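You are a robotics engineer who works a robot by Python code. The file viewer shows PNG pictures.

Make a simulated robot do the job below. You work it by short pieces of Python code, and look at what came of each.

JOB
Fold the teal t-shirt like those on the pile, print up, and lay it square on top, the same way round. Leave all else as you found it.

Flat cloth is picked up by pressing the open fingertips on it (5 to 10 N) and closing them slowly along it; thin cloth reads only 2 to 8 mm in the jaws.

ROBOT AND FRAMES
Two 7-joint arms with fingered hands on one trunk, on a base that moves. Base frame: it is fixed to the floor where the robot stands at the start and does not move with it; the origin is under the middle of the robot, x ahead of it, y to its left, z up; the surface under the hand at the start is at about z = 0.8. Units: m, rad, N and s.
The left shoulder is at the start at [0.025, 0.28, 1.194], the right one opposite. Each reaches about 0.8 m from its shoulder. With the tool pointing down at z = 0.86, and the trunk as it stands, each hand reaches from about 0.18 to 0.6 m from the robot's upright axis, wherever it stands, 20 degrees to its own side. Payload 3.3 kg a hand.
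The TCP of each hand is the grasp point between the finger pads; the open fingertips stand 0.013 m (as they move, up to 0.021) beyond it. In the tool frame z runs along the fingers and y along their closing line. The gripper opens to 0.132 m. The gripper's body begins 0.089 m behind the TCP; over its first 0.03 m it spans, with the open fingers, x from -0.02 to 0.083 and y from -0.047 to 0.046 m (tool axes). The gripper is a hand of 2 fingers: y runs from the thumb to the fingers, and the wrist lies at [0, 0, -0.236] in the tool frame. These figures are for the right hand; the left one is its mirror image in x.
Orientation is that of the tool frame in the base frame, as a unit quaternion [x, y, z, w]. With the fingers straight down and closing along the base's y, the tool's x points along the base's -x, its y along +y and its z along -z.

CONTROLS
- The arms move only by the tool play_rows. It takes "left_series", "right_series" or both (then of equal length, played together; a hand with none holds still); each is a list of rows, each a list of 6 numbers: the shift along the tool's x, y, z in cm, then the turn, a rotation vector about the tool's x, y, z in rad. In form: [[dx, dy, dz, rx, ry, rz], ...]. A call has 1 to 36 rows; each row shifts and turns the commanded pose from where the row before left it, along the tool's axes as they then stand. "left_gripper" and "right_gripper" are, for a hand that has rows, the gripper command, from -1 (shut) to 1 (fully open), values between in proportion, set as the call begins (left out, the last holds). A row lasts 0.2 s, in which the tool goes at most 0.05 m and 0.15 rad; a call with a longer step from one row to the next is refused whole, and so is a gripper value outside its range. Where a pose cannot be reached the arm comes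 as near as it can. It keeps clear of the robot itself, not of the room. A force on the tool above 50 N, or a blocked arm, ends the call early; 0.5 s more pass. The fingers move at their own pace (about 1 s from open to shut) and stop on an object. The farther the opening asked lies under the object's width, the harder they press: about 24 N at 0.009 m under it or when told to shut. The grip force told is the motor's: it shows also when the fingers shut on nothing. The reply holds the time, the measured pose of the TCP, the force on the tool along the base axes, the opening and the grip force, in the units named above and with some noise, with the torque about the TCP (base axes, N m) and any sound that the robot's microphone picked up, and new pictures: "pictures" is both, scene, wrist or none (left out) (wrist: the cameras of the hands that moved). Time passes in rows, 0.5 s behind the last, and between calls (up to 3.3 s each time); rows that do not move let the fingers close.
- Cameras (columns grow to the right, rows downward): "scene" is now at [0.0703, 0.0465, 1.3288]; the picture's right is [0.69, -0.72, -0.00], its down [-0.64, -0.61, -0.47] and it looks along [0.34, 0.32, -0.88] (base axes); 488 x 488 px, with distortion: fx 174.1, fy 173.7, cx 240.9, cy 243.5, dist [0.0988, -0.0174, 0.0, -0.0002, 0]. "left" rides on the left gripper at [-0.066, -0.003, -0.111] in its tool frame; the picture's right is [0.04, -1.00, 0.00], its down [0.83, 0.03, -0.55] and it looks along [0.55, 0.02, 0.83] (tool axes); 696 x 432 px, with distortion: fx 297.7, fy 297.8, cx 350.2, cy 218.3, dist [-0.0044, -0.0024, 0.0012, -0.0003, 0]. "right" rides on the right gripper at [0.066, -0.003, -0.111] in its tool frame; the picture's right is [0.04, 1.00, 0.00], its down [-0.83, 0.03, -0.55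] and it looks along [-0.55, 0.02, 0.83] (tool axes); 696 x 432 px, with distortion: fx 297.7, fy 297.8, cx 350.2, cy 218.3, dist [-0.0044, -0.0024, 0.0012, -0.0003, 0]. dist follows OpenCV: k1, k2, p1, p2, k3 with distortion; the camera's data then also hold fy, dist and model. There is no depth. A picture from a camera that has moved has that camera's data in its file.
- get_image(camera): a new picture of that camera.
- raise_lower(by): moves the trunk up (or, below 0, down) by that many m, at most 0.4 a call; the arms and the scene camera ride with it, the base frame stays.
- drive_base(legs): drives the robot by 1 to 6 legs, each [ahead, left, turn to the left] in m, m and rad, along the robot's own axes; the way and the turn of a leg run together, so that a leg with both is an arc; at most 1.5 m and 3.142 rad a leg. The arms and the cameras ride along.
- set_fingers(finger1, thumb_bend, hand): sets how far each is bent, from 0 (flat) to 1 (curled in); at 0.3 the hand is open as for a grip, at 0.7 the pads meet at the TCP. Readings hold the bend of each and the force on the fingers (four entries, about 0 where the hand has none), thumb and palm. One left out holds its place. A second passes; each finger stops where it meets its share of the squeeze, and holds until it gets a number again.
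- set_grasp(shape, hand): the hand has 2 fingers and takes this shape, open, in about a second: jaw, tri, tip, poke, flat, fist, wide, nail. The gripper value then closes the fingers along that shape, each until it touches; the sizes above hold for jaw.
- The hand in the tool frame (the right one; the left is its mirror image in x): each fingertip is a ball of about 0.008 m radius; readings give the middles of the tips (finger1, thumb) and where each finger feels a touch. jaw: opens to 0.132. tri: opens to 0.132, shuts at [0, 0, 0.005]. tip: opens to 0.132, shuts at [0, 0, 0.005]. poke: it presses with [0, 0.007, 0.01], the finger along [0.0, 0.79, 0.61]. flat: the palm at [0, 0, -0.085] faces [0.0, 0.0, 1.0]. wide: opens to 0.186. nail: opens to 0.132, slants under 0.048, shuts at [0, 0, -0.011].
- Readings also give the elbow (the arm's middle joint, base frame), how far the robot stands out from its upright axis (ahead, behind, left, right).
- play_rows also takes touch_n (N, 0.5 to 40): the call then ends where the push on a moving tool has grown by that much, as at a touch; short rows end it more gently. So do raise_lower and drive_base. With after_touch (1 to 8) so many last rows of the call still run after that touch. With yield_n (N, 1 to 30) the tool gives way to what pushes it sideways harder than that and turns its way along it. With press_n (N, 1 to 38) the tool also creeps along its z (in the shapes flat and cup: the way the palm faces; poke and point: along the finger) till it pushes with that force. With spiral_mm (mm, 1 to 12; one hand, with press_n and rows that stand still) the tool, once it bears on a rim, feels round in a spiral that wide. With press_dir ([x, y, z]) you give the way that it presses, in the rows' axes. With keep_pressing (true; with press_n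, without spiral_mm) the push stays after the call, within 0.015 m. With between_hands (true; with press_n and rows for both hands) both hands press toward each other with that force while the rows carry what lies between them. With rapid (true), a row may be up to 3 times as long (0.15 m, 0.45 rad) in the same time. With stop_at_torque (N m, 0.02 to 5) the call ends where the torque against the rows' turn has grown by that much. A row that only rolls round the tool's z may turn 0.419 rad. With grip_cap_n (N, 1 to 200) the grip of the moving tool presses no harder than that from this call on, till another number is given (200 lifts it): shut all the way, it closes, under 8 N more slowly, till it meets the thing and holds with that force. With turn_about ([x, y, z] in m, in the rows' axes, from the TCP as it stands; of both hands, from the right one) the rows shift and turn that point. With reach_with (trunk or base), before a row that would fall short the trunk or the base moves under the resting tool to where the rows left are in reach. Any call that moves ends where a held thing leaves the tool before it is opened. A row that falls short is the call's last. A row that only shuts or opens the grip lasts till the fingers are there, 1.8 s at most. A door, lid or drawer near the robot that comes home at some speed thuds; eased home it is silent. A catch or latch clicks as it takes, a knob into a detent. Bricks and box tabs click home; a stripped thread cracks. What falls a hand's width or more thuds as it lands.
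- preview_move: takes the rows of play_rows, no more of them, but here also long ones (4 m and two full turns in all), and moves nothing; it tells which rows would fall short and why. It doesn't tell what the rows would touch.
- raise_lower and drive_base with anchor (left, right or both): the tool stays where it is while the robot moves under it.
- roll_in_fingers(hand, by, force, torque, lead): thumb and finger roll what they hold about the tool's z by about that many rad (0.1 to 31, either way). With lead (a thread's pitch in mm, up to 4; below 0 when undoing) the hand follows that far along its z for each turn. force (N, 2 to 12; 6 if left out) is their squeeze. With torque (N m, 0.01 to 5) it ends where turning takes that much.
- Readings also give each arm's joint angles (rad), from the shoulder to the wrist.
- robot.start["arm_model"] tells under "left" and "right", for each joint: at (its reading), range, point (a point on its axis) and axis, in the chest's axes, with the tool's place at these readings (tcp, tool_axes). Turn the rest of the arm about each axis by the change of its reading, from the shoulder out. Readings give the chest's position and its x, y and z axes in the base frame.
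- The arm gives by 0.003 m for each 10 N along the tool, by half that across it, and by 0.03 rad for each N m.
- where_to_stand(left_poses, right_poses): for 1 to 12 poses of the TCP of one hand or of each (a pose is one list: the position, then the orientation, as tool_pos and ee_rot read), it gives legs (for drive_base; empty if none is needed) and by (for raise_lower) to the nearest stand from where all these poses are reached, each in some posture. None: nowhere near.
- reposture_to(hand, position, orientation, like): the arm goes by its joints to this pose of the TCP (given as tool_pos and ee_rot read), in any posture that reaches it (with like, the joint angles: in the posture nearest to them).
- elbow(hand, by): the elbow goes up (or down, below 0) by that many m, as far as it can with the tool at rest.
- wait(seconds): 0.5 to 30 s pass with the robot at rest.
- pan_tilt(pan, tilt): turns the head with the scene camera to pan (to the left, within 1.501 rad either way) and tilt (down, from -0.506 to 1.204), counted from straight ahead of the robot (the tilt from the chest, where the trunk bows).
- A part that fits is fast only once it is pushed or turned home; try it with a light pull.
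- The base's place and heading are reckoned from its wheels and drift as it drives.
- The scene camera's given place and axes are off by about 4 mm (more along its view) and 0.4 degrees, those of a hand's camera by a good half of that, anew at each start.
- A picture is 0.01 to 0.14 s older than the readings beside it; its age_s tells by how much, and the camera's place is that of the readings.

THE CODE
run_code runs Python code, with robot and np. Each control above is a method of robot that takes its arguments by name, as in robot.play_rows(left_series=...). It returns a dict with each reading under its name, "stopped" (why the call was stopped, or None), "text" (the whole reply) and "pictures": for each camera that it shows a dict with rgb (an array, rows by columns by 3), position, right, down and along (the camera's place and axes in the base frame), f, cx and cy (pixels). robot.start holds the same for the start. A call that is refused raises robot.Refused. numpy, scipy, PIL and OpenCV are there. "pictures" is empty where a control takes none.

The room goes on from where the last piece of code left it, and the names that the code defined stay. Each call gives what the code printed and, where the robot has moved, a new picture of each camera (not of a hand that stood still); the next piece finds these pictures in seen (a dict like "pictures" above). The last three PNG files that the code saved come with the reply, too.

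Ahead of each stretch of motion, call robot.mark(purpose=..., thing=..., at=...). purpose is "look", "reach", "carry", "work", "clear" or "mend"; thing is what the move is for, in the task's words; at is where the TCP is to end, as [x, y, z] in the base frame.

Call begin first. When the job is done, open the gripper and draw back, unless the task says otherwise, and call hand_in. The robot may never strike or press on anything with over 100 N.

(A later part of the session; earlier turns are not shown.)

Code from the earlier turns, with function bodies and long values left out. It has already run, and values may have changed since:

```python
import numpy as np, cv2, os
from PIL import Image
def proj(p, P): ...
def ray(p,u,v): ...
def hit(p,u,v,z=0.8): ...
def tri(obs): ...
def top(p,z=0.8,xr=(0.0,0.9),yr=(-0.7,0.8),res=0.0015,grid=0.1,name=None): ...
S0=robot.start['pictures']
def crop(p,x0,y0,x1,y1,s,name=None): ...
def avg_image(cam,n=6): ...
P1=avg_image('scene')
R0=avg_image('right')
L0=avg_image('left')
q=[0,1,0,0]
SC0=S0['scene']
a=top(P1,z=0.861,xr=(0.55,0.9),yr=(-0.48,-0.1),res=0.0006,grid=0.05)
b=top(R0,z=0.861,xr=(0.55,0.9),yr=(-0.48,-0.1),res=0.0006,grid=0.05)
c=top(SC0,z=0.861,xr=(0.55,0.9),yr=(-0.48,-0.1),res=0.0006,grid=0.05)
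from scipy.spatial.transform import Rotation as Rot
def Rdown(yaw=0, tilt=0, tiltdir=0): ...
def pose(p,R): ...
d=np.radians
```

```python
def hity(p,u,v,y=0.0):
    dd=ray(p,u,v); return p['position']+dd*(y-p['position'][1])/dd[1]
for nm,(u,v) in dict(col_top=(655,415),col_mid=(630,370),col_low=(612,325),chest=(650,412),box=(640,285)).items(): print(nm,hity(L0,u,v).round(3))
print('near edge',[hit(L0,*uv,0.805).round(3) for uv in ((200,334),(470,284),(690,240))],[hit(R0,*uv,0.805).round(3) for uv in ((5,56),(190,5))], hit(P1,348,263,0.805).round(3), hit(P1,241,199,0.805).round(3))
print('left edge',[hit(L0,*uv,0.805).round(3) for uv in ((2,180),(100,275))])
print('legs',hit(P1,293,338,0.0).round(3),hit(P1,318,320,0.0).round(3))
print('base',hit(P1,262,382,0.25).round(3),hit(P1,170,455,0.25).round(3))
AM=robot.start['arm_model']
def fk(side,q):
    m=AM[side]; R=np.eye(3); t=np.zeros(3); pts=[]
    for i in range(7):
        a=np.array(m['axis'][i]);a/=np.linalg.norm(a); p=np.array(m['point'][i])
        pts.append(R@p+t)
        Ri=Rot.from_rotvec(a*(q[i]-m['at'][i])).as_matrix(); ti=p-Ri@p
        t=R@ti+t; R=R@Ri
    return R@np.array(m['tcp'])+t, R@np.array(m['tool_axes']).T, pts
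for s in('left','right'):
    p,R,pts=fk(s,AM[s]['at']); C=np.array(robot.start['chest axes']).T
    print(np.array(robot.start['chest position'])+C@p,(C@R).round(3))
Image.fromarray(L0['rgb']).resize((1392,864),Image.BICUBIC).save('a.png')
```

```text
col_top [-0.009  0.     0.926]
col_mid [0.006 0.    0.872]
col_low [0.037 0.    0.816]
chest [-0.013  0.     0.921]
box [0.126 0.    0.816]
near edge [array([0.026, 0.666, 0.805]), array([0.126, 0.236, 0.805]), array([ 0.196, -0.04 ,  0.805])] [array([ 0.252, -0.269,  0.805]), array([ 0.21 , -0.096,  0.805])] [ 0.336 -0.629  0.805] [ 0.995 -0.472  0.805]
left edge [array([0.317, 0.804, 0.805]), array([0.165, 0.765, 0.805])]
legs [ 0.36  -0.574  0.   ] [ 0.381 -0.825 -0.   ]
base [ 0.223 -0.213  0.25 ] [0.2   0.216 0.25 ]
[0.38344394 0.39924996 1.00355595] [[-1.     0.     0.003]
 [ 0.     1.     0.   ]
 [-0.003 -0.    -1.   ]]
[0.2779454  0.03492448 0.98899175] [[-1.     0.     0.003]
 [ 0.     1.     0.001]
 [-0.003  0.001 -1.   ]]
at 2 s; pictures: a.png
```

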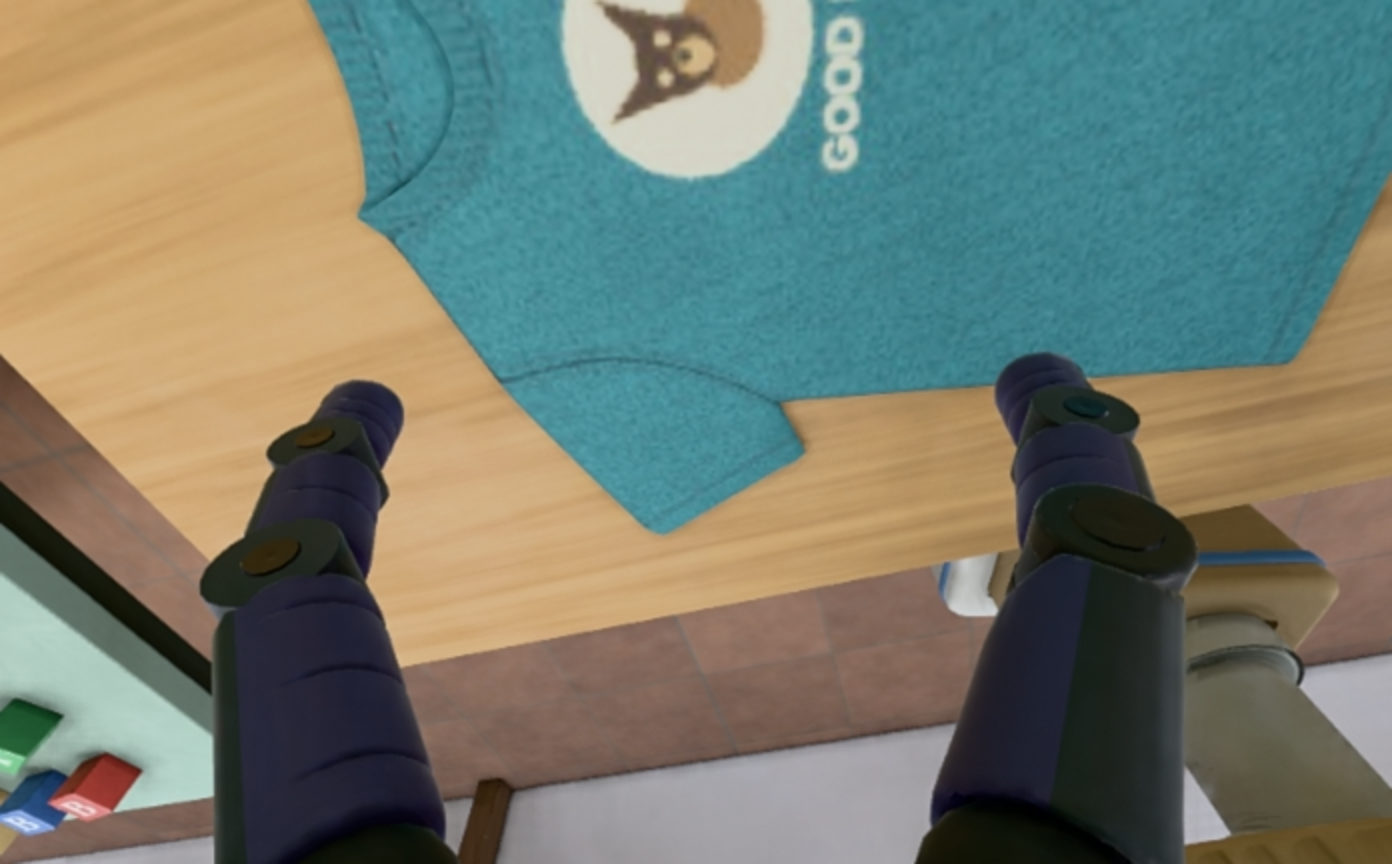

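```python
robot.mark(purpose="reach",thing="teal t-shirt",at=[0.28,0.36,0.89])
r=robot.drive_base(legs=[[0.0,0.31,0.04]])
print(r['stopped'],r['robot x, y, heading'])
r=robot.raise_lower(by=-0.1)
print(r['text'])
r=robot.pan_tilt(pan=0.0,tilt=0.85)
ST=r
```

```text
stopped in leg 1: the robot was blocked (no touch is felt); the commanded pose is now the measured one [-0.0063, 0.2919, 0.032]
time_s: 7.8
left_tool_pos: [0.3672, 0.7073, 0.9087]
left_ee_rot: [-0.017, 1.0, 0.0, 0.0]
left_contact_force: [0.0, 0.3, 1.0]
left_ft_torque: [0.0, -0.01, -0.01]
left_gripper_width: 0.1319
left_grasp_force: 0.0
left_shape: jaw
left_bend: [0.3, 0.3]
left_finger forces: [0.0, 0.0, 0.0, 0.1, 0.0, 0.1]
left_fingertips: [[0.0001, 0.0745, 0.0048], [0.0, -0.0758, 0.0048]]
left_joint angles: [2.053, -0.323, 1.752, 1.761, 1.454, 0.386, -1.424]
left_elbow: [0.2821, 0.518, 1.2246]
right_tool_pos: [0.2751, 0.3398, 0.895]
right_ee_rot: [-0.018, 1.0, -0.001, -0.001]
right_contact_force: [0.4, 0.2, 0.3]
right_ft_torque: [-0.02, 0.02, -0.01]
right_gripper_width: 0.1319
right_grasp_force: 0.0
right_shape: jaw
right_bend: [0.3, 0.3]
right_finger forces: [0.0, 0.1, 0.0, 0.0, 0.0, 0.1]
right_fingertips: [[-0.0002, 0.0739, 0.0055], [0.0001, -0.0736, 0.0053]]
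right_joint angles: [2.012, -0.288, -1.576, 1.585, -1.447, 0.365, 1.897]
right_elbow: [0.2831, 0.1334, 1.213]
trunk travel left (down, up): [-0.392, 0.369]
robot x, y, heading: [-0.0063, 0.2919, 0.032]
stands out: [0.478, 0.28, 0.484, 0.343]
chest position: [0.0113, 0.2968, 1.1109]
chest axes: [[0.9977, 0.035, -0.0588], [-0.0351, 0.9994, -0.0013], [0.0588, 0.0034, 0.9983]]
head pan, tilt: [-0.452, 0.749]
stops so far: 2
stopped: the arm was blocked (arm near the robot's body); the commanded pose is now the measured one
at 9 s; pictures: scene, right, left
```

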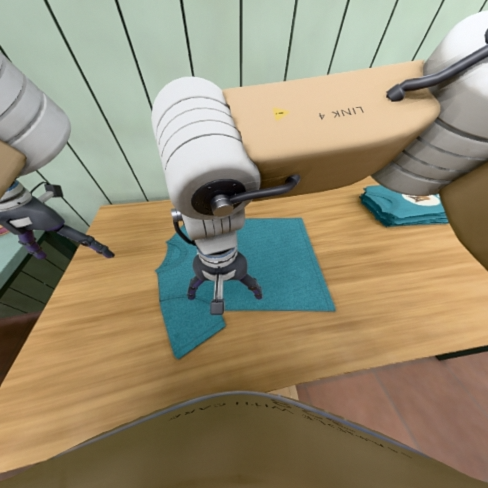

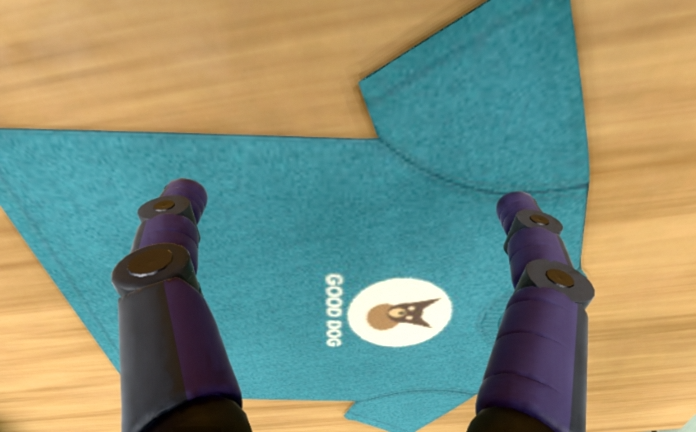

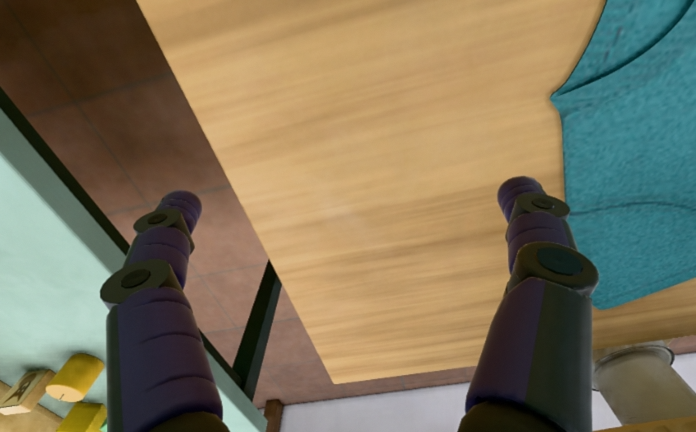

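```python
print(ST['text'])
SC1=avg_image('scene'); R1=avg_image('right'); L1=avg_image('left')
crop(SC1,180,330,400,450,5,'a.png')
crop(L1,500,280,696,432,5,'b.png')
a=top(SC1,z=0.806,xr=(0.0,0.9),yr=(-0.5,0.9),name='c.png')
```

```text
time_s: 9.1
left_tool_pos: [0.3676, 0.7073, 0.9086]
left_ee_rot: [-0.017, 1.0, 0.0, 0.0]
left_contact_force: [-0.5, 0.1, 0.2]
left_ft_torque: [0.02, -0.03, 0.01]
left_gripper_width: 0.1319
left_grasp_force: 0.0
left_shape: jaw
left_bend: [0.3, 0.3]
left_finger forces: [0.0, 0.0, 0.0, 0.0, 0.1, 0.1]
left_fingertips: [[0.0001, 0.0745, 0.0048], [0.0, -0.0758, 0.0048]]
left_joint angles: [2.053, -0.323, 1.752, 1.761, 1.454, 0.387, -1.424]
left_elbow: [0.2821, 0.518, 1.2246]
right_tool_pos: [0.2756, 0.3397, 0.8949]
right_ee_rot: [-0.018, 1.0, -0.001, -0.001]
right_contact_force: [-0.4, 0.5, 0.2]
right_ft_torque: [0.0, -0.01, -0.02]
right_gripper_width: 0.1319
right_grasp_force: 0.0
right_shape: jaw
right_bend: [0.3, 0.3]
right_finger forces: [0.1, 0.1, 0.0, 0.1, 0.0, 0.0]
right_fingertips: [[-0.0002, 0.0739, 0.0055], [0.0001, -0.0736, 0.0053]]
right_joint angles: [2.012, -0.288, -1.574, 1.587, -1.447, 0.367, 1.897]
right_elbow: [0.2875, 0.1311, 1.2139]
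trunk travel left (down, up): [-0.392, 0.369]
robot x, y, heading: [-0.0062, 0.2919, 0.032]
stands out: [0.478, 0.28, 0.484, 0.343]
chest position: [0.0106, 0.2973, 1.1097]
chest axes: [[0.9976, 0.035, -0.0595], [-0.0351, 0.9994, -0.0014], [0.0594, 0.0035, 0.9982]]
head pan, tilt: [0.002, 0.848]
stops so far: 2
at 9 s; pictures: a.png, b.png, c.png
```

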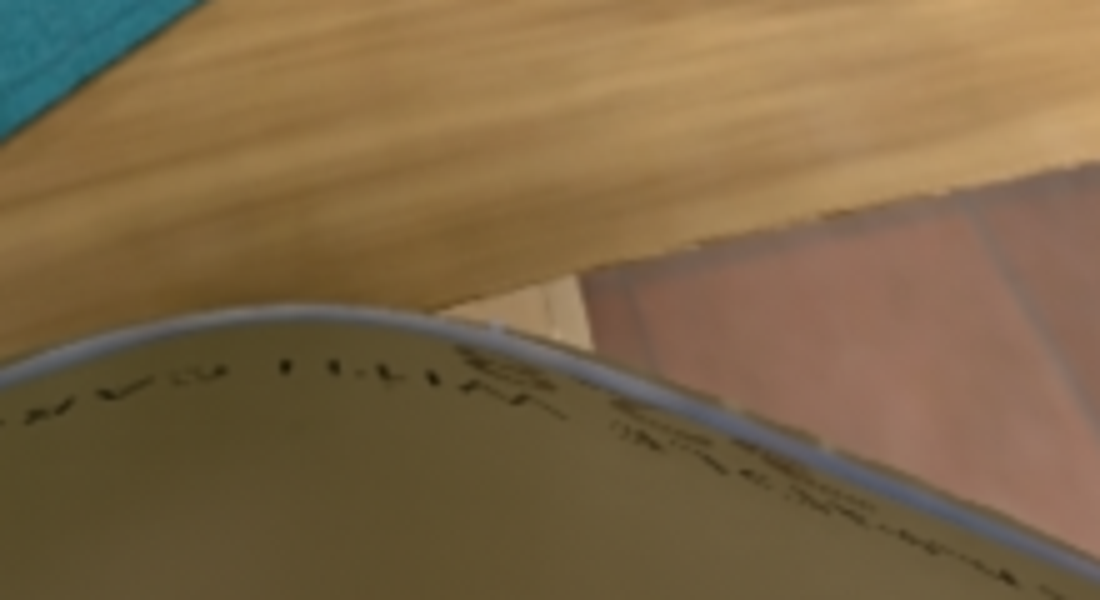

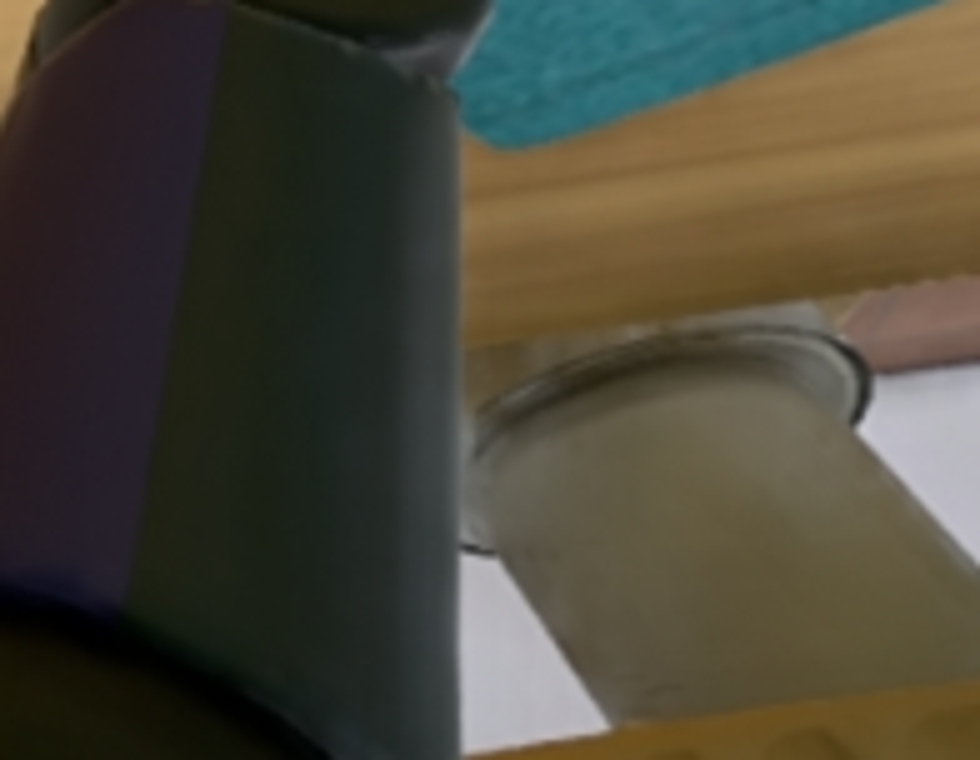

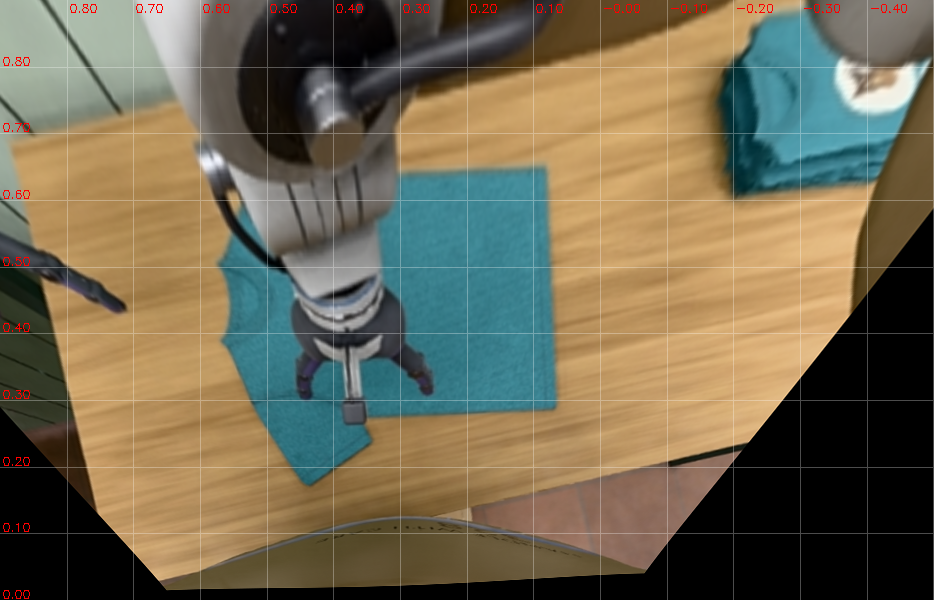

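```python
from scipy.spatial.transform import Slerp
from scipy.optimize import least_squares
CMD={}
def sync(r):
    global ST
    ST=r
    for s in('left','right'): CMD[s]=(np.array(r[s+'_tool_pos']),Rot.from_quat(r[s+'_ee_rot']))
sync(ST)
def rows_from(start,poses):
    p,R=start; rows=[]
    for p2,R2 in poses:
        rows.append([float(v) for v in list(R.inv().apply(np.array(p2)-p)*100)+list((R.inv()*R2).as_rotvec())]); p,R=np.array(p2),R2
    return rows
def seg(a,b,n,ease=False):
    sl=Slerp([0,1],Rot.concatenate([a[1],b[1]])); out=[]
    for i in range(1,n+1):
        t=i/n
        if ease: t=0.5*t+0.5*(3*t*t-2*t**3)
        out.append((np.array(a[0])*(1-t)+np.array(b[0])*t,sl(t)))
    return out
def ik(side,p,R,q0,chest=None):
    cp,C=chest if chest else (np.array(ST['chest position']),np.array(ST['chest axes']).T)
    pl=C.T@(np.array(p)-cp); Rl=C.T@R.as_matrix(); rg=np.array(AM[side]['range']); q0=np.clip(q0,rg[:,0]+0.03,rg[:,1]-0.03)
    def f(q):
        pp,RR,_=fk(side,q); return np.r_[(pp-pl),0.2*Rot.from_matrix(RR@Rl.T).as_rotvec(),0.002*(q-q0)]
    s=least_squares(f,q0,bounds=(rg[:,0]+0.02,rg[:,1]-0.02)); e=f(s.x)
    return s.x,np.linalg.norm(e[:3]),np.linalg.norm(e[3:6])/0.2
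a0=d(2.6)
for yl in (90,-90):
  for yr in (90,-90):
    tl=([0.544,0.535,0.82],Rdown(d(yl)+a0)); tr=([0.563,0.10,0.82],Rdown(d(yr)+a0))
    if yl==yr:
        for s,t in(('left',tl),('right',tr)):
            q,e1,e2=ik(s,*t,ST[s+'_joint angles']); print(s,yl,q.round(2),round(e1,4),round(e2,3))
        print(robot.preview_move(left_series=rows_from(CMD['left'],seg(CMD['left'],tl,6)),right_series=rows_from(CMD['right'],seg(CMD['right'],tr,6)))['text'])
        print(robot.where_to_stand(left_poses=[pose(*tl)],right_poses=[pose(*tr)])['text'])
```

```text
left 90 [ 1.77 -0.14  2.55  0.5   1.11  0.88  1.07] 0.0034 0.027
right 90 [ 1.78 -0.09 -2.55  0.52 -1.06  0.9  -0.78] 0.0041 0.032
left hand would fall short: row 6 (row 6: joint 3 at its end (1 is at the shoulder); short by 0.013 m and 0.07 rad; another posture of the arm reaches the last pose; with reach_with the robot looks for a place from which the rows are in reach)
right hand would fall short: row 6 (row 6: joint 3 at its end (1 is at the shoulder); short by 0.012 m and 0.052 rad; another posture of the arm reaches the last pose; with reach_with the robot looks for a place from which the rows are in reach)
left fingertips at the last pose, as now bent (base frame): [[0.469, 0.532, 0.815], [0.618, 0.539, 0.815]]
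right fingertips at the last pose, as now bent (base frame): [[0.487, 0.097, 0.816], [0.635, 0.103, 0.816]]
legs: [[0.075, -0.15, 0.0], [0.0, 0.0, 0.262]]
by: -0.1
left -90 [ 1.77 -0.14  2.55  0.48  1.12  0.89 -2.07] 0.0034 0.026
right -90 [ 1.78 -0.1  -2.55  0.5  -1.07  0.91  2.35] 0.0041 0.032
left hand would fall short: row 6 (row 6: joint 3 at its end (1 is at the shoulder); short by 0.013 m and 0.07 rad; another posture of the arm reaches the last pose; with reach_with the robot looks for a place from which the rows are in reach)
right hand would fall short: row 6 (row 6: joint 3 at its end (1 is at the shoulder); short by 0.013 m and 0.035 rad; another posture of the arm reaches the last pose; with reach_with the robot looks for a place from which the rows are in reach)
left fingertips at the last pose, as now bent (base frame): [[0.617, 0.539, 0.815], [0.468, 0.532, 0.815]]
right fingertips at the last pose, as now bent (base frame): [[0.635, 0.103, 0.816], [0.487, 0.097, 0.816]]
legs: [[0.075, -0.15, 0.0], [0.0, 0.0, 0.262]]
by: -0.1
at 9 s; pictures: scene
```

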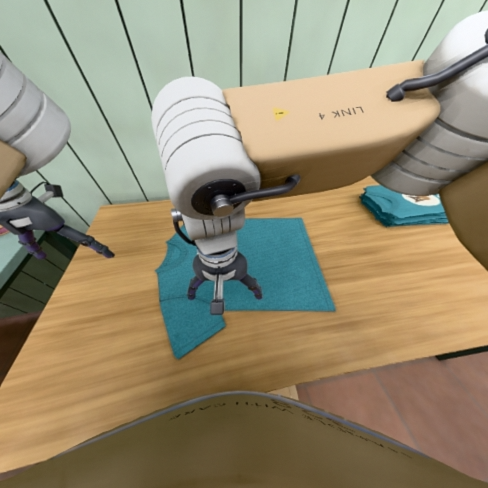

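```python
robot.mark(purpose="reach",thing="teal t-shirt",at=[0.316,0.306,0.895])
r=robot.drive_base(legs=[[0.04,-0.035,0.0]],touch_n=15)
print(r['stopped'],r['robot x, y, heading'],r['chest position']); sync(r)
SC1=avg_image('scene'); R1=avg_image('right'); L1=avg_image('left')
top(R1,z=0.806,xr=(0.15,0.8),yr=(0.0,0.65),res=0.0007,grid=0.05,name='a.png')
top(SC1,z=0.806,xr=(0.15,0.8),yr=(0.0,0.65),res=0.0007,grid=0.05,name='b.png')
for yl in (90,-90):
    tl=([0.544,0.535,0.82],Rdown(d(yl)+a0)); tr=([0.563,0.10,0.82],Rdown(d(yl)+a0))
    print(robot.preview_move(left_series=rows_from(CMD['left'],seg(CMD['left'],tl,6)),right_series=rows_from(CMD['right'],seg(CMD['right'],tr,6)))['text'])
```

```text
None [0.0332, 0.2644, 0.04] [0.0522, 0.264, 1.1105]
every row is in reach
left fingertips at the last pose, as now bent (base frame): [[0.47, 0.529, 0.817], [0.619, 0.536, 0.818]]
right fingertips at the last pose, as now bent (base frame): [[0.488, 0.095, 0.815], [0.636, 0.102, 0.815]]
every row is in reach
left fingertips at the last pose, as now bent (base frame): [[0.618, 0.536, 0.818], [0.469, 0.529, 0.817]]
right fingertips at the last pose, as now bent (base frame): [[0.636, 0.102, 0.815], [0.488, 0.095, 0.815]]
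at 12 s; pictures: scene, right, left, a.png, b.png
```

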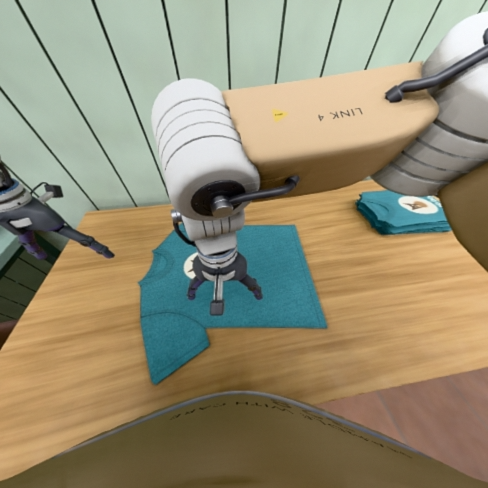

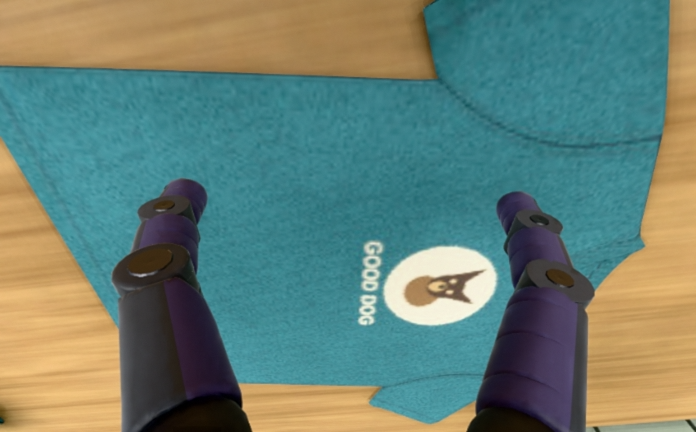

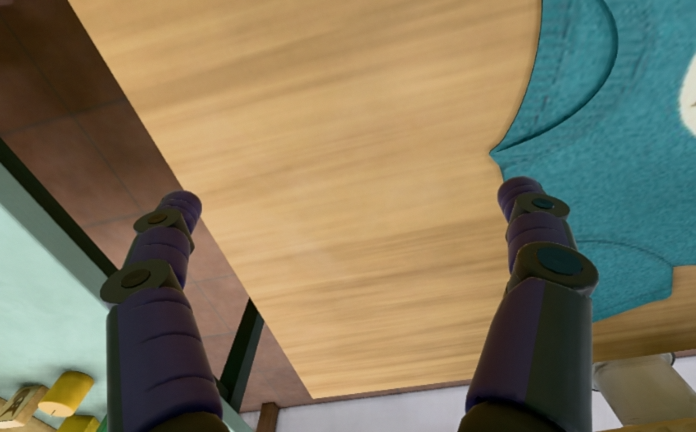

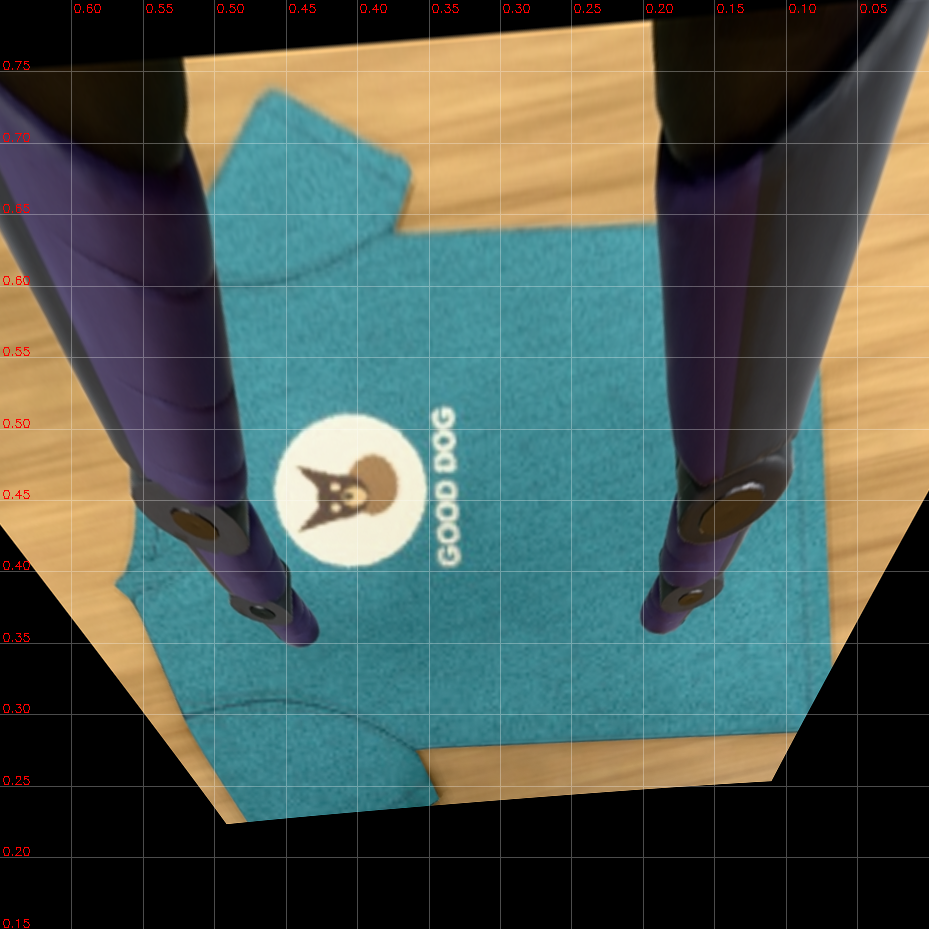

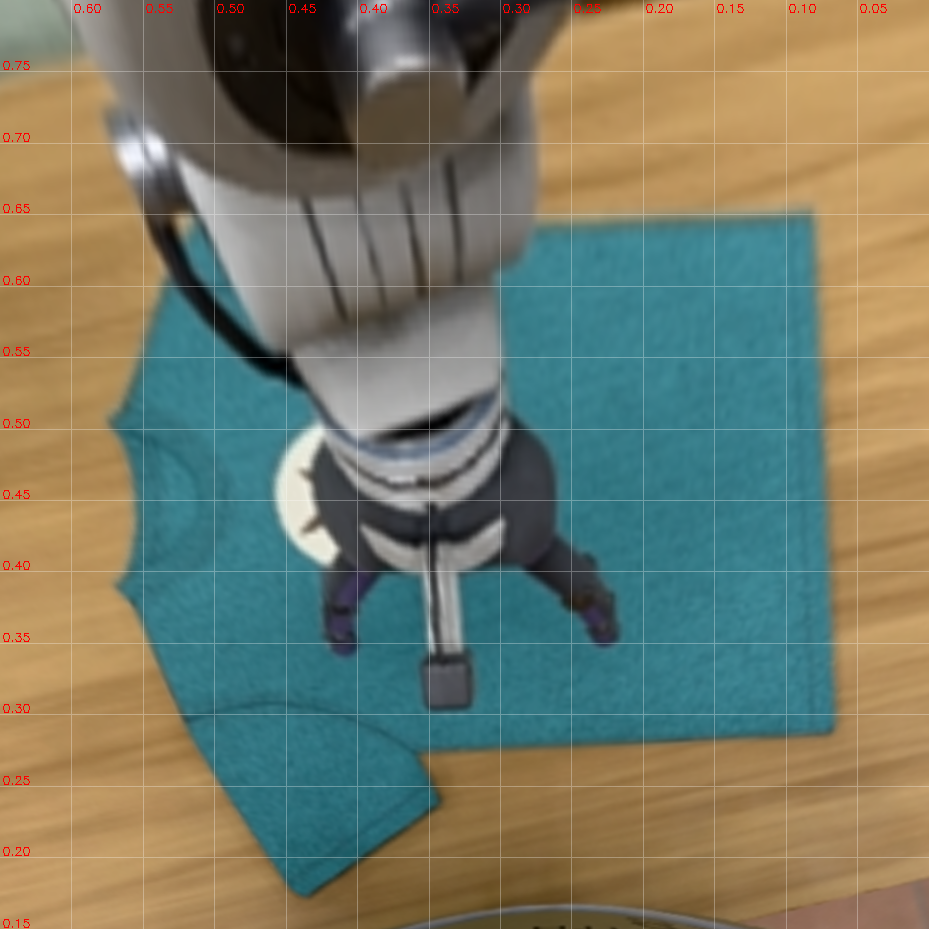

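```python
ux=np.array([np.cos(a0),np.sin(a0),0]); uy=np.array([-np.sin(a0),np.cos(a0),0])
GL=np.array([0.545,0.530,0.82]); GR=np.array([0.5645,0.100,0.82]); half=np.linalg.norm(GL-GR)/2; c0=(GL+GR)/2
def pair(c,tilt,h=half): 
    R=Rdown(d(90)+a0,tilt,a0); return (np.array(c)+h*uy,R),(np.array(c)-h*uy,R)
def lift_path(n=14,top_=(0.675,0.255,1.20),tl=55,z0=0.85):
    out=[]
    for i in range(1,n+1):
        t=i/n; e=0.5*t+0.5*(3*t*t-2*t**3)
        c=np.array([c0[0]+(top_[0]-c0[0])*e**1.3,c0[1]+(top_[1]-c0[1])*e**2,z0+(top_[2]-z0)*e]); out.append(pair(c,d(tl)*e))
    return out
def lay_path(n=24,top_=(0.675,0.255,1.20),end=(0.29,0.25,0.826),tl=55):
    out=[]
    for i in range(1,n+1):
        t=i/n; e=0.4*t+0.6*(3*t*t-2*t**3)
        ex=e+0.10*np.sin(np.pi*e)*0.6; ez=e-0.10*np.sin(np.pi*e)*0.6
        c=np.array([top_[0]+(end[0]-top_[0])*ex,top_[1]+(end[1]-top_[1])*e,top_[2]+(end[2]-top_[2])*ez]); out.append(pair(c,d(tl)*(1-e)))
    return out
def prev(pl,pr):
    kw={}
    if pl: kw['left_series']=rows_from(CMD['left'],pl)
    if pr: kw['right_series']=rows_from(CMD['right'],pr)
    return robot.preview_move(**kw)['text']
g=pair(c0,0)
pp=lift_path(8)+lay_path(14)
print(prev(seg(CMD['left'],g[0],5)+[p[0] for p in pp],seg(CMD['right'],g[1],5)+[p[1] for p in pp]))
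q={s:ST[s+'_joint angles'] for s in CMD}
for p in [g]+pp:
    o=''
    for k,s in enumerate(('left','right')):
        q[s],e1,e2=ik(s,*p[k],q[s]); o+=f'{q[s].round(2)} {e1:.3f} {e2:.2f} | '
    print(p[0][0].round(2),o)
```

```text
left hand would fall short: row 6, 7, 8, 9, 10, 11, 12, 13, 14, 15, 16, 17, 18, 19, 20, 21, 22, 23, 24, 25, 26, 27 (row 6: the arm would meet the robot's body; short by 0.005 m and 0.0 rad; another posture of the arm reaches the last pose; with reach_with the robot looks for a place from which the rows are in reach)
left fingertips at the last pose, as now bent (base frame): [[0.206, 0.459, 0.822], [0.355, 0.466, 0.822]]
right fingertips at the last pose, as now bent (base frame): [[0.225, 0.03, 0.821], [0.373, 0.037, 0.821]]
[0.54 0.53 0.82] [ 1.98 -0.26  2.55  1.08  0.89  0.69  0.69] 0.000 0.00 | [ 1.95 -0.04 -2.55  0.99 -0.82  0.78 -0.4 ] 0.000 0.00 | 
[0.55 0.53 0.88] [ 2.14 -0.31  2.51  1.21  0.94  0.65  0.67] 0.000 0.00 | [ 2.11  0.01 -2.48  1.13 -0.86  0.73 -0.38] 0.000 0.00 | 
[0.56 0.53 0.92] [ 2.25 -0.38  2.47  1.32  0.94  0.56  0.64] 0.000 0.00 | [ 2.23  0.06 -2.43  1.24 -0.87  0.63 -0.35] 0.000 0.00 | 
[0.58 0.52 0.97] [ 2.4  -0.38  2.55  1.4   0.84  0.53  0.57] 0.001 0.01 | [ 2.34  0.11 -2.4   1.33 -0.87  0.55 -0.33] 0.000 0.00 | 
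[0.59 0.51 1.02] [ 2.49 -0.38  2.55  1.38  0.84  0.5   0.58] 0.004 0.03 | [ 2.44  0.15 -2.39  1.37 -0.87  0.47 -0.33] 0.000 0.00 | 
[0.61 0.5  1.08] [ 2.56 -0.38  2.55  1.32  0.83  0.48  0.61] 0.007 0.05 | [ 2.52  0.19 -2.39  1.37 -0.85  0.4  -0.35] 0.000 0.00 | 
[0.63 0.49 1.13] [ 2.59 -0.38  2.55  1.23  0.81  0.46  0.66] 0.009 0.07 | [ 2.58  0.21 -2.4   1.35 -0.82  0.34 -0.39] 0.000 0.00 | 
[0.65 0.48 1.17] [ 2.6  -0.38  2.55  1.13  0.79  0.46  0.7 ] 0.010 0.08 | [ 2.61  0.23 -2.41  1.3  -0.78  0.3  -0.43] 0.000 0.00 | 
[0.67 0.47 1.2 ] [ 2.6  -0.38  2.55  1.05  0.75  0.46  0.74] 0.011 0.08 | [ 2.62  0.25 -2.42  1.26 -0.75  0.27 -0.46] 0.000 0.00 | 
[0.65 0.47 1.19] [ 2.63 -0.38  2.55  1.1   0.81  0.48  0.73] 0.013 0.10 | [ 2.65  0.27 -2.41  1.35 -0.78  0.26 -0.43] 0.000 0.00 | 
[0.62 0.47 1.17] [ 2.66 -0.38  2.55  1.18  0.87  0.49  0.72] 0.017 0.13 | [ 2.69  0.3  -2.4   1.46 -0.81  0.26 -0.4 ] 0.000 0.00 | 
[0.59 0.47 1.15] [ 2.7  -0.38  2.55  1.28  0.94  0.5   0.69] 0.020 0.16 | [ 2.73  0.34 -2.39  1.59 -0.85  0.27 -0.35] 0.000 0.00 | 
[0.56 0.47 1.13] [ 2.75 -0.38  2.55  1.42  1.    0.51  0.63] 0.025 0.19 | [ 2.77  0.38 -2.37  1.72 -0.88  0.28 -0.29] 0.000 0.00 | 
[0.52 0.47 1.1 ] [ 2.79 -0.38  2.55  1.58  1.04  0.5   0.54] 0.029 0.22 | [ 2.8   0.41 -2.35  1.86 -0.91  0.3  -0.22] 0.000 0.00 | 
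[0.49 0.47 1.07] [ 2.83 -0.38  2.55  1.78  1.05  0.47  0.41] 0.033 0.25 | [ 2.81  0.45 -2.34  2.   -0.92  0.32 -0.14] 0.000 0.00 | 
[0.45 0.47 1.04] [ 2.85 -0.38  2.55  1.99  1.03  0.43  0.26] 0.036 0.27 | [ 2.81  0.47 -2.33  2.12 -0.92  0.33 -0.06] 0.000 0.00 | 
[0.42 0.47 1.  ] [ 2.85 -0.38  2.55  2.18  0.99  0.37  0.12] 0.038 0.28 | [ 2.78  0.49 -2.33  2.24 -0.91  0.32  0.02] 0.000 0.00 | 
[0.38 0.47 0.96] [ 2.81 -0.38  2.55  2.34  0.95  0.29 -0.01] 0.038 0.28 | [ 2.73  0.5  -2.33  2.34 -0.88  0.3   0.1 ] 0.000 0.00 | 
[0.35 0.47 0.93] [ 2.74 -0.38  2.55  2.47  0.93  0.2  -0.11] 0.038 0.28 | [ 2.66  0.49 -2.34  2.41 -0.85  0.25  0.16] 0.000 0.00 | 
[0.33 0.47 0.9 ] [ 2.63 -0.38  2.55  2.49  0.93  0.16 -0.15] 0.037 0.28 | [ 2.57  0.47 -2.36  2.46 -0.83  0.19  0.2 ] 0.000 0.00 | 
[0.31 0.47 0.87] [ 2.52 -0.38  2.55  2.49  0.93  0.12 -0.16] 0.037 0.28 | [ 2.48  0.45 -2.38  2.49 -0.8   0.13  0.23] 0.000 0.00 | 
[0.29 0.47 0.84] [ 2.41 -0.38  2.55  2.49  0.94  0.08 -0.17] 0.037 0.27 | [ 2.46  0.36 -2.51  2.49 -0.66  0.08  0.23] 0.000 0.00 | 
[0.28 0.46 0.83] [ 2.34 -0.38  2.55  2.49  0.94  0.04 -0.18] 0.037 0.27 | [ 2.41  0.32 -2.55  2.49 -0.62  0.04  0.23] 0.000 0.00 |
at 12 s; pictures: scene
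```

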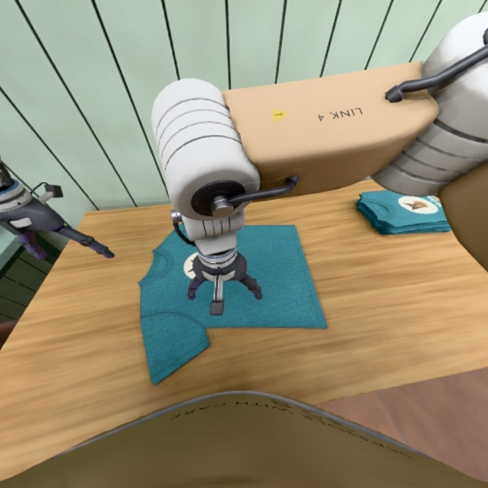

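```python
q={'left':np.array([1.95,-0.04,-2.4,1.0,-0.85,0.75,-0.4]),'right':ST['right_joint angles']}
for p in [pair(c0+[0,0,0.07],0),g]+pp:
    o=''
    for k,s in enumerate(('left','right')):
        q[s],e1,e2=ik(s,*p[k],q[s]); o+=f'{q[s].round(2)} {e1:.3f} {e2:.2f} | '
    print(p[0][0].round(2),o)
```

```text
[0.54 0.53 0.89] [ 2.13  0.11 -2.55  1.08 -0.94  0.84 -0.57] 0.000 0.00 | [ 2.1  -0.06 -2.55  0.98 -0.91  0.92 -0.46] 0.000 0.00 | 
[0.54 0.53 0.82] [ 1.98  0.14 -2.52  1.09 -0.87  0.7  -0.53] 0.000 0.00 | [ 1.95 -0.04 -2.53  0.97 -0.85  0.78 -0.42] 0.000 0.00 | 
[0.55 0.53 0.88] [ 2.14  0.19 -2.47  1.22 -0.91  0.66 -0.5 ] 0.000 0.00 | [ 2.11  0.01 -2.46  1.12 -0.89  0.73 -0.4 ] 0.000 0.00 | 
[0.56 0.53 0.92] [ 2.24  0.23 -2.43  1.32 -0.92  0.57 -0.46] 0.000 0.00 | [ 2.22  0.07 -2.41  1.24 -0.9   0.63 -0.36] 0.000 0.00 | 
[0.58 0.52 0.97] [ 2.35  0.26 -2.39  1.39 -0.92  0.49 -0.42] 0.000 0.00 | [ 2.33  0.12 -2.38  1.32 -0.9   0.54 -0.34] 0.000 0.00 | 
[0.59 0.51 1.02] [ 2.44  0.26 -2.36  1.41 -0.92  0.42 -0.4 ] 0.000 0.00 | [ 2.43  0.16 -2.37  1.36 -0.89  0.46 -0.35] 0.000 0.00 | 
[0.61 0.5  1.08] [ 2.51  0.23 -2.34  1.39 -0.91  0.36 -0.38] 0.000 0.00 | [ 2.51  0.19 -2.37  1.37 -0.87  0.39 -0.37] 0.000 0.00 | 
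[0.63 0.49 1.13] [ 2.56  0.2  -2.33  1.33 -0.9   0.31 -0.38] 0.000 0.00 | [ 2.57  0.22 -2.38  1.34 -0.84  0.33 -0.4 ] 0.000 0.00 | 
[0.65 0.48 1.17] [ 2.58  0.15 -2.32  1.26 -0.88  0.27 -0.38] 0.000 0.00 | [ 2.6   0.24 -2.39  1.3  -0.8   0.29 -0.44] 0.000 0.00 | 
[0.67 0.47 1.2 ] [ 2.58  0.11 -2.32  1.19 -0.86  0.25 -0.39] 0.000 0.00 | [ 2.61  0.25 -2.4   1.26 -0.77  0.26 -0.47] 0.000 0.00 | 
[0.65 0.47 1.19] [ 2.61  0.14 -2.31  1.28 -0.89  0.25 -0.36] 0.000 0.00 | [ 2.64  0.28 -2.39  1.34 -0.8   0.25 -0.45] 0.000 0.00 | 
[0.62 0.47 1.17] [ 2.64  0.18 -2.28  1.4  -0.92  0.25 -0.31] 0.000 0.00 | [ 2.68  0.31 -2.38  1.46 -0.83  0.25 -0.41] 0.000 0.00 | 
[0.59 0.47 1.15] [ 2.68  0.22 -2.25  1.53 -0.95  0.26 -0.25] 0.000 0.00 | [ 2.72  0.35 -2.36  1.58 -0.87  0.26 -0.36] 0.000 0.00 | 
[0.56 0.47 1.13] [ 2.7   0.26 -2.23  1.67 -0.99  0.27 -0.18] 0.000 0.00 | [ 2.76  0.39 -2.35  1.72 -0.91  0.28 -0.3 ] 0.000 0.00 | 
[0.52 0.47 1.1 ] [ 2.72  0.3  -2.2   1.81 -1.01  0.3  -0.1 ] 0.000 0.00 | [ 2.78  0.43 -2.33  1.86 -0.93  0.3  -0.23] 0.000 0.00 | 
[0.49 0.47 1.07] [ 2.73  0.34 -2.17  1.95 -1.02  0.32 -0.01] 0.000 0.00 | [ 2.8   0.46 -2.32  1.99 -0.95  0.32 -0.15] 0.000 0.00 | 
[0.45 0.47 1.04] [ 2.72  0.37 -2.15  2.09 -1.01  0.33  0.08] 0.000 0.00 | [ 2.79  0.49 -2.31  2.12 -0.95  0.33 -0.06] 0.000 0.00 | 
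[0.42 0.47 1.  ] [ 2.68  0.38 -2.14  2.2  -0.99  0.33  0.18] 0.000 0.00 | [ 2.77  0.5  -2.3   2.24 -0.93  0.32  0.02] 0.000 0.00 | 
[0.38 0.47 0.96] [ 2.63  0.39 -2.14  2.3  -0.96  0.31  0.26] 0.000 0.00 | [ 2.72  0.51 -2.31  2.34 -0.91  0.3   0.1 ] 0.000 0.00 | 
[0.35 0.47 0.93] [ 2.56  0.38 -2.15  2.38 -0.92  0.27  0.33] 0.000 0.00 | [ 2.64  0.5  -2.32  2.41 -0.88  0.25  0.16] 0.000 0.00 | 
[0.33 0.47 0.9 ] [ 2.47  0.36 -2.17  2.43 -0.89  0.21  0.38] 0.000 0.00 | [ 2.56  0.48 -2.34  2.46 -0.85  0.19  0.2 ] 0.000 0.00 | 
[0.31 0.47 0.87] [ 2.39  0.34 -2.19  2.45 -0.87  0.15  0.4 ] 0.000 0.00 | [ 2.47  0.46 -2.36  2.49 -0.83  0.13  0.23] 0.000 0.00 | 
[0.29 0.47 0.84] [ 2.31  0.32 -2.22  2.47 -0.85  0.1   0.42] 0.000 0.00 | [ 2.45  0.36 -2.49  2.49 -0.68  0.08  0.23] 0.000 0.00 | 
[0.28 0.46 0.83] [ 2.25  0.3  -2.24  2.47 -0.84  0.06  0.42] 0.000 0.00 | [ 2.41  0.32 -2.55  2.49 -0.62  0.04  0.23] 0.000 0.00 |
at 12 s; pictures: none, as the robot has not moved
```

```python
cp,C=np.array(ST['chest position']),np.array(ST['chest axes']).T
tgt=(np.array([0.53,0.54,0.95]),Rdown(d(90)+a0))
q1,e1,e2=ik('left',*tgt,np.array([2.13,0.11,-2.3,1.2,-0.94,0.84,-0.57])); print(q1.round(2),e1,e2)
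q0=np.array(ST['left_joint angles'])
for t in np.linspace(0,1,11):
    p,R,pts=fk('left',q0*(1-t)+q1*t); print(round(t,1),(cp+C@p).round(2),(C@R[:,2]).round(2),(cp+C@pts[3]).round(2))
```

```text
[ 2.26  0.14 -2.53  1.12 -1.06  0.92 -0.65] 8.398485784123544e-06 7.081380185218765e-05
0.0 [0.4  0.68 0.91] [ 0. -0. -1.] [0.3  0.5  1.28]
0.1 [0.34 0.88 1.05] [-0.03  0.52 -0.86] [0.29 0.52 1.29]
0.2 [0.2  0.97 1.25] [-0.29  0.82 -0.49] [0.28 0.53 1.3 ]
0.3 [0.04 0.9  1.45] [-0.64  0.77 -0.08] [0.28 0.53 1.3 ]
0.4 [-0.06  0.69  1.59] [-0.9   0.38  0.21] [0.27 0.53 1.31]
0.5 [-0.07  0.43  1.61] [-0.95 -0.17  0.27] [0.27 0.53 1.31]
0.6 [0.04 0.2  1.52] [-0.76 -0.64  0.08] [0.28 0.53 1.3 ]
0.7 [0.22 0.09 1.35] [-0.44 -0.86 -0.26] [0.28 0.53 1.3 ]
0.8 [0.39 0.14 1.17] [-0.13 -0.76 -0.64] [0.29 0.54 1.29]
0.9 [0.51 0.31 1.02] [ 0.04 -0.42 -0.91] [0.3  0.56 1.27]
1.0 [0.53 0.54 0.95] [ 0.  0. -1.] [0.3  0.58 1.27]
at 12 s; pictures: none, as the robot has not moved
```

```python
robot.mark(purpose="reach",thing="teal t-shirt, far shoulder",at=[0.50,0.54,0.94])
tgt=(np.array([0.50,0.54,0.94]),Rdown(d(90)+a0))
q1,e1,e2=ik('left',*tgt,np.array([2.13,0.11,-2.3,1.2,-0.94,0.84,-0.57])); print(q1.round(2),e1,e2)
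try:
    r=robot.reposture_to(hand='left',position=list(map(float,tgt[0])),orientation=list(map(float,tgt[1].as_quat())),like=list(map(float,q1)))
    print(r['text']); sync(r)
except robot.Refused as e: print('refused',e)
```

```text
[ 2.31  0.26 -2.42  1.36 -1.09  0.77 -0.56] 8.370725888562081e-06 5.225669581511935e-05
refused it found no way there; nothing moved
at 12 s; pictures: scene
```

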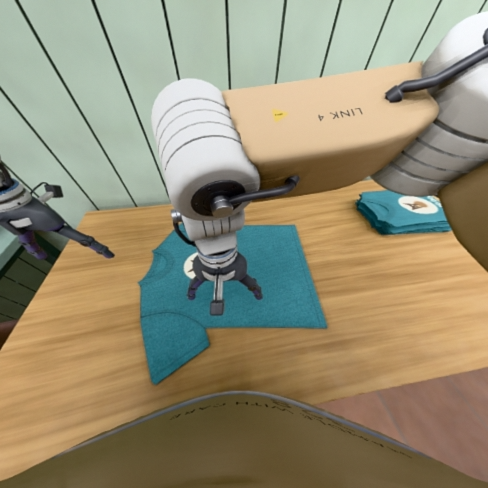

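```python
from scipy.optimize import minimize
def fkfast(side):
    m=AM[side]; A=np.array(m['axis']);A/=np.linalg.norm(A,axis=1)[:,None]; Pp=np.array(m['point']); at=np.array(m['at']); tcp=np.array(m['tcp']); TA=np.array(m['tool_axes']).T
    Ks=[np.array([[0,-a[2],a[1]],[a[2],0,-a[0]],[-a[1],a[0],0]]) for a in A]; K2=[K@K for K in Ks]
    def f(q):
        R=np.eye(3);t=np.zeros(3);pts=[]
        for i in range(7):
            pts.append(R@Pp[i]+t); th=q[i]-at[i]; Ri=np.eye(3)+np.sin(th)*Ks[i]+(1-np.cos(th))*K2[i]
            t=R@(Pp[i]-Ri@Pp[i])+t; R=R@Ri
        return R@tcp+t,R@TA,pts
    return f
FK={s:fkfast(s) for s in('left','right')}
fk=lambda s,q:FK[s](q)
def jpath(qa,qb,n=8):
    out=[]
    for t in np.linspace(0,1,n+1):
        p,R,pts=fk('left',qa*(1-t)+qb*t); out.append((cp+C@p,C@R,cp+C@pts[3],cp+C@pts[5]))
    return out
def dev(P):
    a,b=P[0][0],P[-1][0]; dd=b-a; m=0
    for p in P:
        t=np.clip((p[0]-a)@dd/(dd@dd+1e-9),0,1); m=max(m,np.linalg.norm(p[0]-a-t*dd))
    return m
rg=np.array(AM['left']['range'])
def cost(qm):
    c=0
    for qa,qb in((q0,qm),(qm,q1)):
        P=jpath(qa,qb); c+=sum(np.linalg.norm(P[i+1][0]-P[i][0]) for i in range(len(P)-1))+20*max(0,dev(P)-0.12)
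        lo=min(P[0][0][2],P[-1][0][2])
        for p in P: c+=10*(max(0,0.9-p[0][2])+max(0,lo-0.02-p[0][2])+max(0,0.93-p[2][2])+max(0,p[0][0]+0.24*p[0][1]-0.78))
    return c+2*qm[2]**2*0.05
best=None
for s0 in ([0.9,0.3,0,1.3,0,-1.0,-1],[1.4,0.2,0,0.4,0,-1.0,-1],[1.2,0.1,0,0.8,0.3,-1.4,-1]):
    s=minimize(cost,s0,method='Powell',bounds=list(zip(rg[:,0]+0.1,rg[:,1]-0.1)),options=dict(maxfev=2500))
    print(s.fun.round(3),s.x.round(2))
    if best is None or s.fun<best.fun: best=s
qm=best.x
for qa,qb in((q0,qm),(qm,q1)):
    P=jpath(qa,qb); print('dev',dev(P))
    for p in P: print(p[0].round(2),p[1][:,2].round(2),p[2].round(2))
```

```text
10.61 [ 2.19  1.32 -0.45  1.17  0.   -1.06 -0.52]
9.695 [ 2.78  0.84 -0.01  0.4  -0.87 -0.97 -1.04]
10.301 [ 2.23  0.79 -0.13  0.8   0.05 -1.31 -1.31]
dev 0.23409273515533668
[0.4  0.68 0.91] [ 0. -0. -1.] [0.3  0.5  1.28]
[0.44 0.88 1.03] [ 0.28  0.45 -0.85] [0.28 0.54 1.3 ]
[0.39 1.04 1.21] [ 0.3   0.84 -0.45] [0.26 0.58 1.32]
[0.27 1.11 1.41] [0.13 0.99 0.04] [0.24 0.62 1.33]
[0.16 1.09 1.58] [-0.03  0.87  0.49] [0.21 0.66 1.33]
[0.11 1.02 1.7 ] [-0.01  0.59  0.81] [0.18 0.69 1.33]
[0.15 0.95 1.75] [0.23 0.33 0.91] [0.15 0.71 1.33]
[0.24 0.93 1.72] [0.58 0.22 0.78] [0.13 0.74 1.32]
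[0.32 0.95 1.61] [0.87 0.23 0.44] [0.1  0.76 1.3 ]
dev 0.35970662159433814
[0.32 0.95 1.61] [0.87 0.23 0.44] [0.1  0.76 1.3 ]
[0.36 0.89 1.66] [0.84 0.23 0.5 ] [0.13 0.74 1.31]
[0.41 0.79 1.68] [0.85 0.1  0.51] [0.15 0.72 1.32]
[0.49 0.67 1.65] [ 0.91 -0.1   0.41] [0.18 0.7  1.33]
[0.57 0.56 1.55] [ 0.95 -0.28  0.16] [0.2  0.68 1.32]
[0.63 0.48 1.4 ] [ 0.9  -0.38 -0.21] [0.23 0.66 1.32]
[0.64 0.45 1.22] [ 0.72 -0.34 -0.6 ] [0.25 0.64 1.31]
[0.59 0.48 1.06] [ 0.41 -0.2  -0.89] [0.27 0.62 1.29]
[0.5  0.54 0.94] [-0.  0. -1.] [0.29 0.61 1.27]
at 12 s; pictures: none, as the robot has not moved
```

```python
def ik3(side,p,R,qs,j3):
    pl=C.T@(np.array(p)-cp); Rl=C.T@R.as_matrix(); idx=[0,1,3,4,5,6]
    def full(x): q=np.zeros(7);q[idx]=x;q[2]=j3;return q
    def f(x):
        pp,RR,_=fk(side,full(x)); return np.r_[(pp-pl),0.2*Rot.from_matrix(RR@Rl.T).as_rotvec()]
    s=least_squares(f,np.clip(np.array(qs)[idx],rg[idx,0]+.03,rg[idx,1]-.03),bounds=(rg[idx,0]+.02,rg[idx,1]-.02)); return full(s.x),np.linalg.norm(s.fun)
for p,tl,td in (((0.58,0.72,0.93),50,15),((0.58,0.66,0.92),40,10)):
    R=Rdown(d(60),d(tl),d(td)); q=q0.copy(); print(p,tl)
    for j3 in np.arange(1.8,-2.5,-0.4):
        q,e=ik3('left',p,R,q,j3); pts=fk('left',q)[2]; print(q.round(2),round(e,3),(cp+C@pts[3]).round(2))
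```

```text
(0.58, 0.72, 0.93) 50
[ 1.89 -0.38  1.8   1.82  1.07 -0.6  -0.36] 0.005 [0.33 0.47 1.18]
[ 1.63 -0.38  1.4   1.76  1.35 -0.75 -0.23] 0.008 [0.34 0.47 1.12]
[ 1.34 -0.38  1.    1.75  1.45 -0.91  0.04] 0.007 [0.33 0.47 1.05]
[ 1.04 -0.28  0.6   1.76  1.45 -1.12  0.4 ] 0.02 [0.31 0.49 0.97]
[ 0.82  0.03  0.2   1.75  1.45 -1.48  0.85] 0.02 [0.28 0.57 0.92]
[ 0.77  0.36 -0.2   1.77  1.43 -1.72  1.33] 0.0 [0.26 0.65 0.92]
[ 0.86  0.58 -0.6   1.8   1.45 -1.83  1.7 ] 0.024 [0.25 0.7  0.95]
[ 1.    0.73 -1.    1.86  1.45 -1.87  2.04] 0.046 [0.25 0.73 0.99]
[ 1.18  0.83 -1.4   1.95  1.45 -1.84  2.36] 0.064 [0.25 0.75 1.02]
[ 1.37  0.89 -1.8   2.04  1.45 -1.76  2.65] 0.078 [0.25 0.76 1.05]
[ 1.57  0.9  -2.2   2.12  1.45 -1.64  2.93] 0.089 [0.25 0.76 1.08]
(0.58, 0.66, 0.92) 40
[ 1.94 -0.38  1.8   1.67  1.22 -0.36 -0.28] 0.018 [0.33 0.47 1.19]
[ 1.69 -0.38  1.4   1.54  1.45 -0.53 -0.09] 0.022 [0.34 0.47 1.13]
[ 1.4  -0.38  1.    1.47  1.45 -0.77  0.24] 0.04 [0.34 0.47 1.06]
[ 1.07 -0.38  0.6   1.65  1.45 -1.01  0.49] 0.046 [0.31 0.46 0.99]
[ 0.83 -0.09  0.2   1.69  1.45 -1.43  0.88] 0.051 [0.28 0.53 0.92]
[ 0.77  0.31 -0.2   1.8   0.84 -1.86  1.93] 0.0 [0.26 0.63 0.92]
[ 0.92  0.49 -0.6   1.7   1.45 -1.99  1.68] 0.004 [0.27 0.67 0.96]
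[ 1.04  0.62 -1.    1.8   1.45 -1.99  2.03] 0.035 [0.27 0.7  0.99]
[ 1.22  0.72 -1.4   1.91  1.45 -1.99  2.36] 0.061 [0.27 0.72 1.02]
[ 1.42  0.76 -1.8   2.03  1.45 -1.95  2.67] 0.083 [0.27 0.73 1.06]
[ 1.6   0.78 -2.2   2.16  1.45 -1.79  2.98] 0.1 [0.27 0.74 1.09]
at 12 s; pictures: none, as the robot has not moved
```

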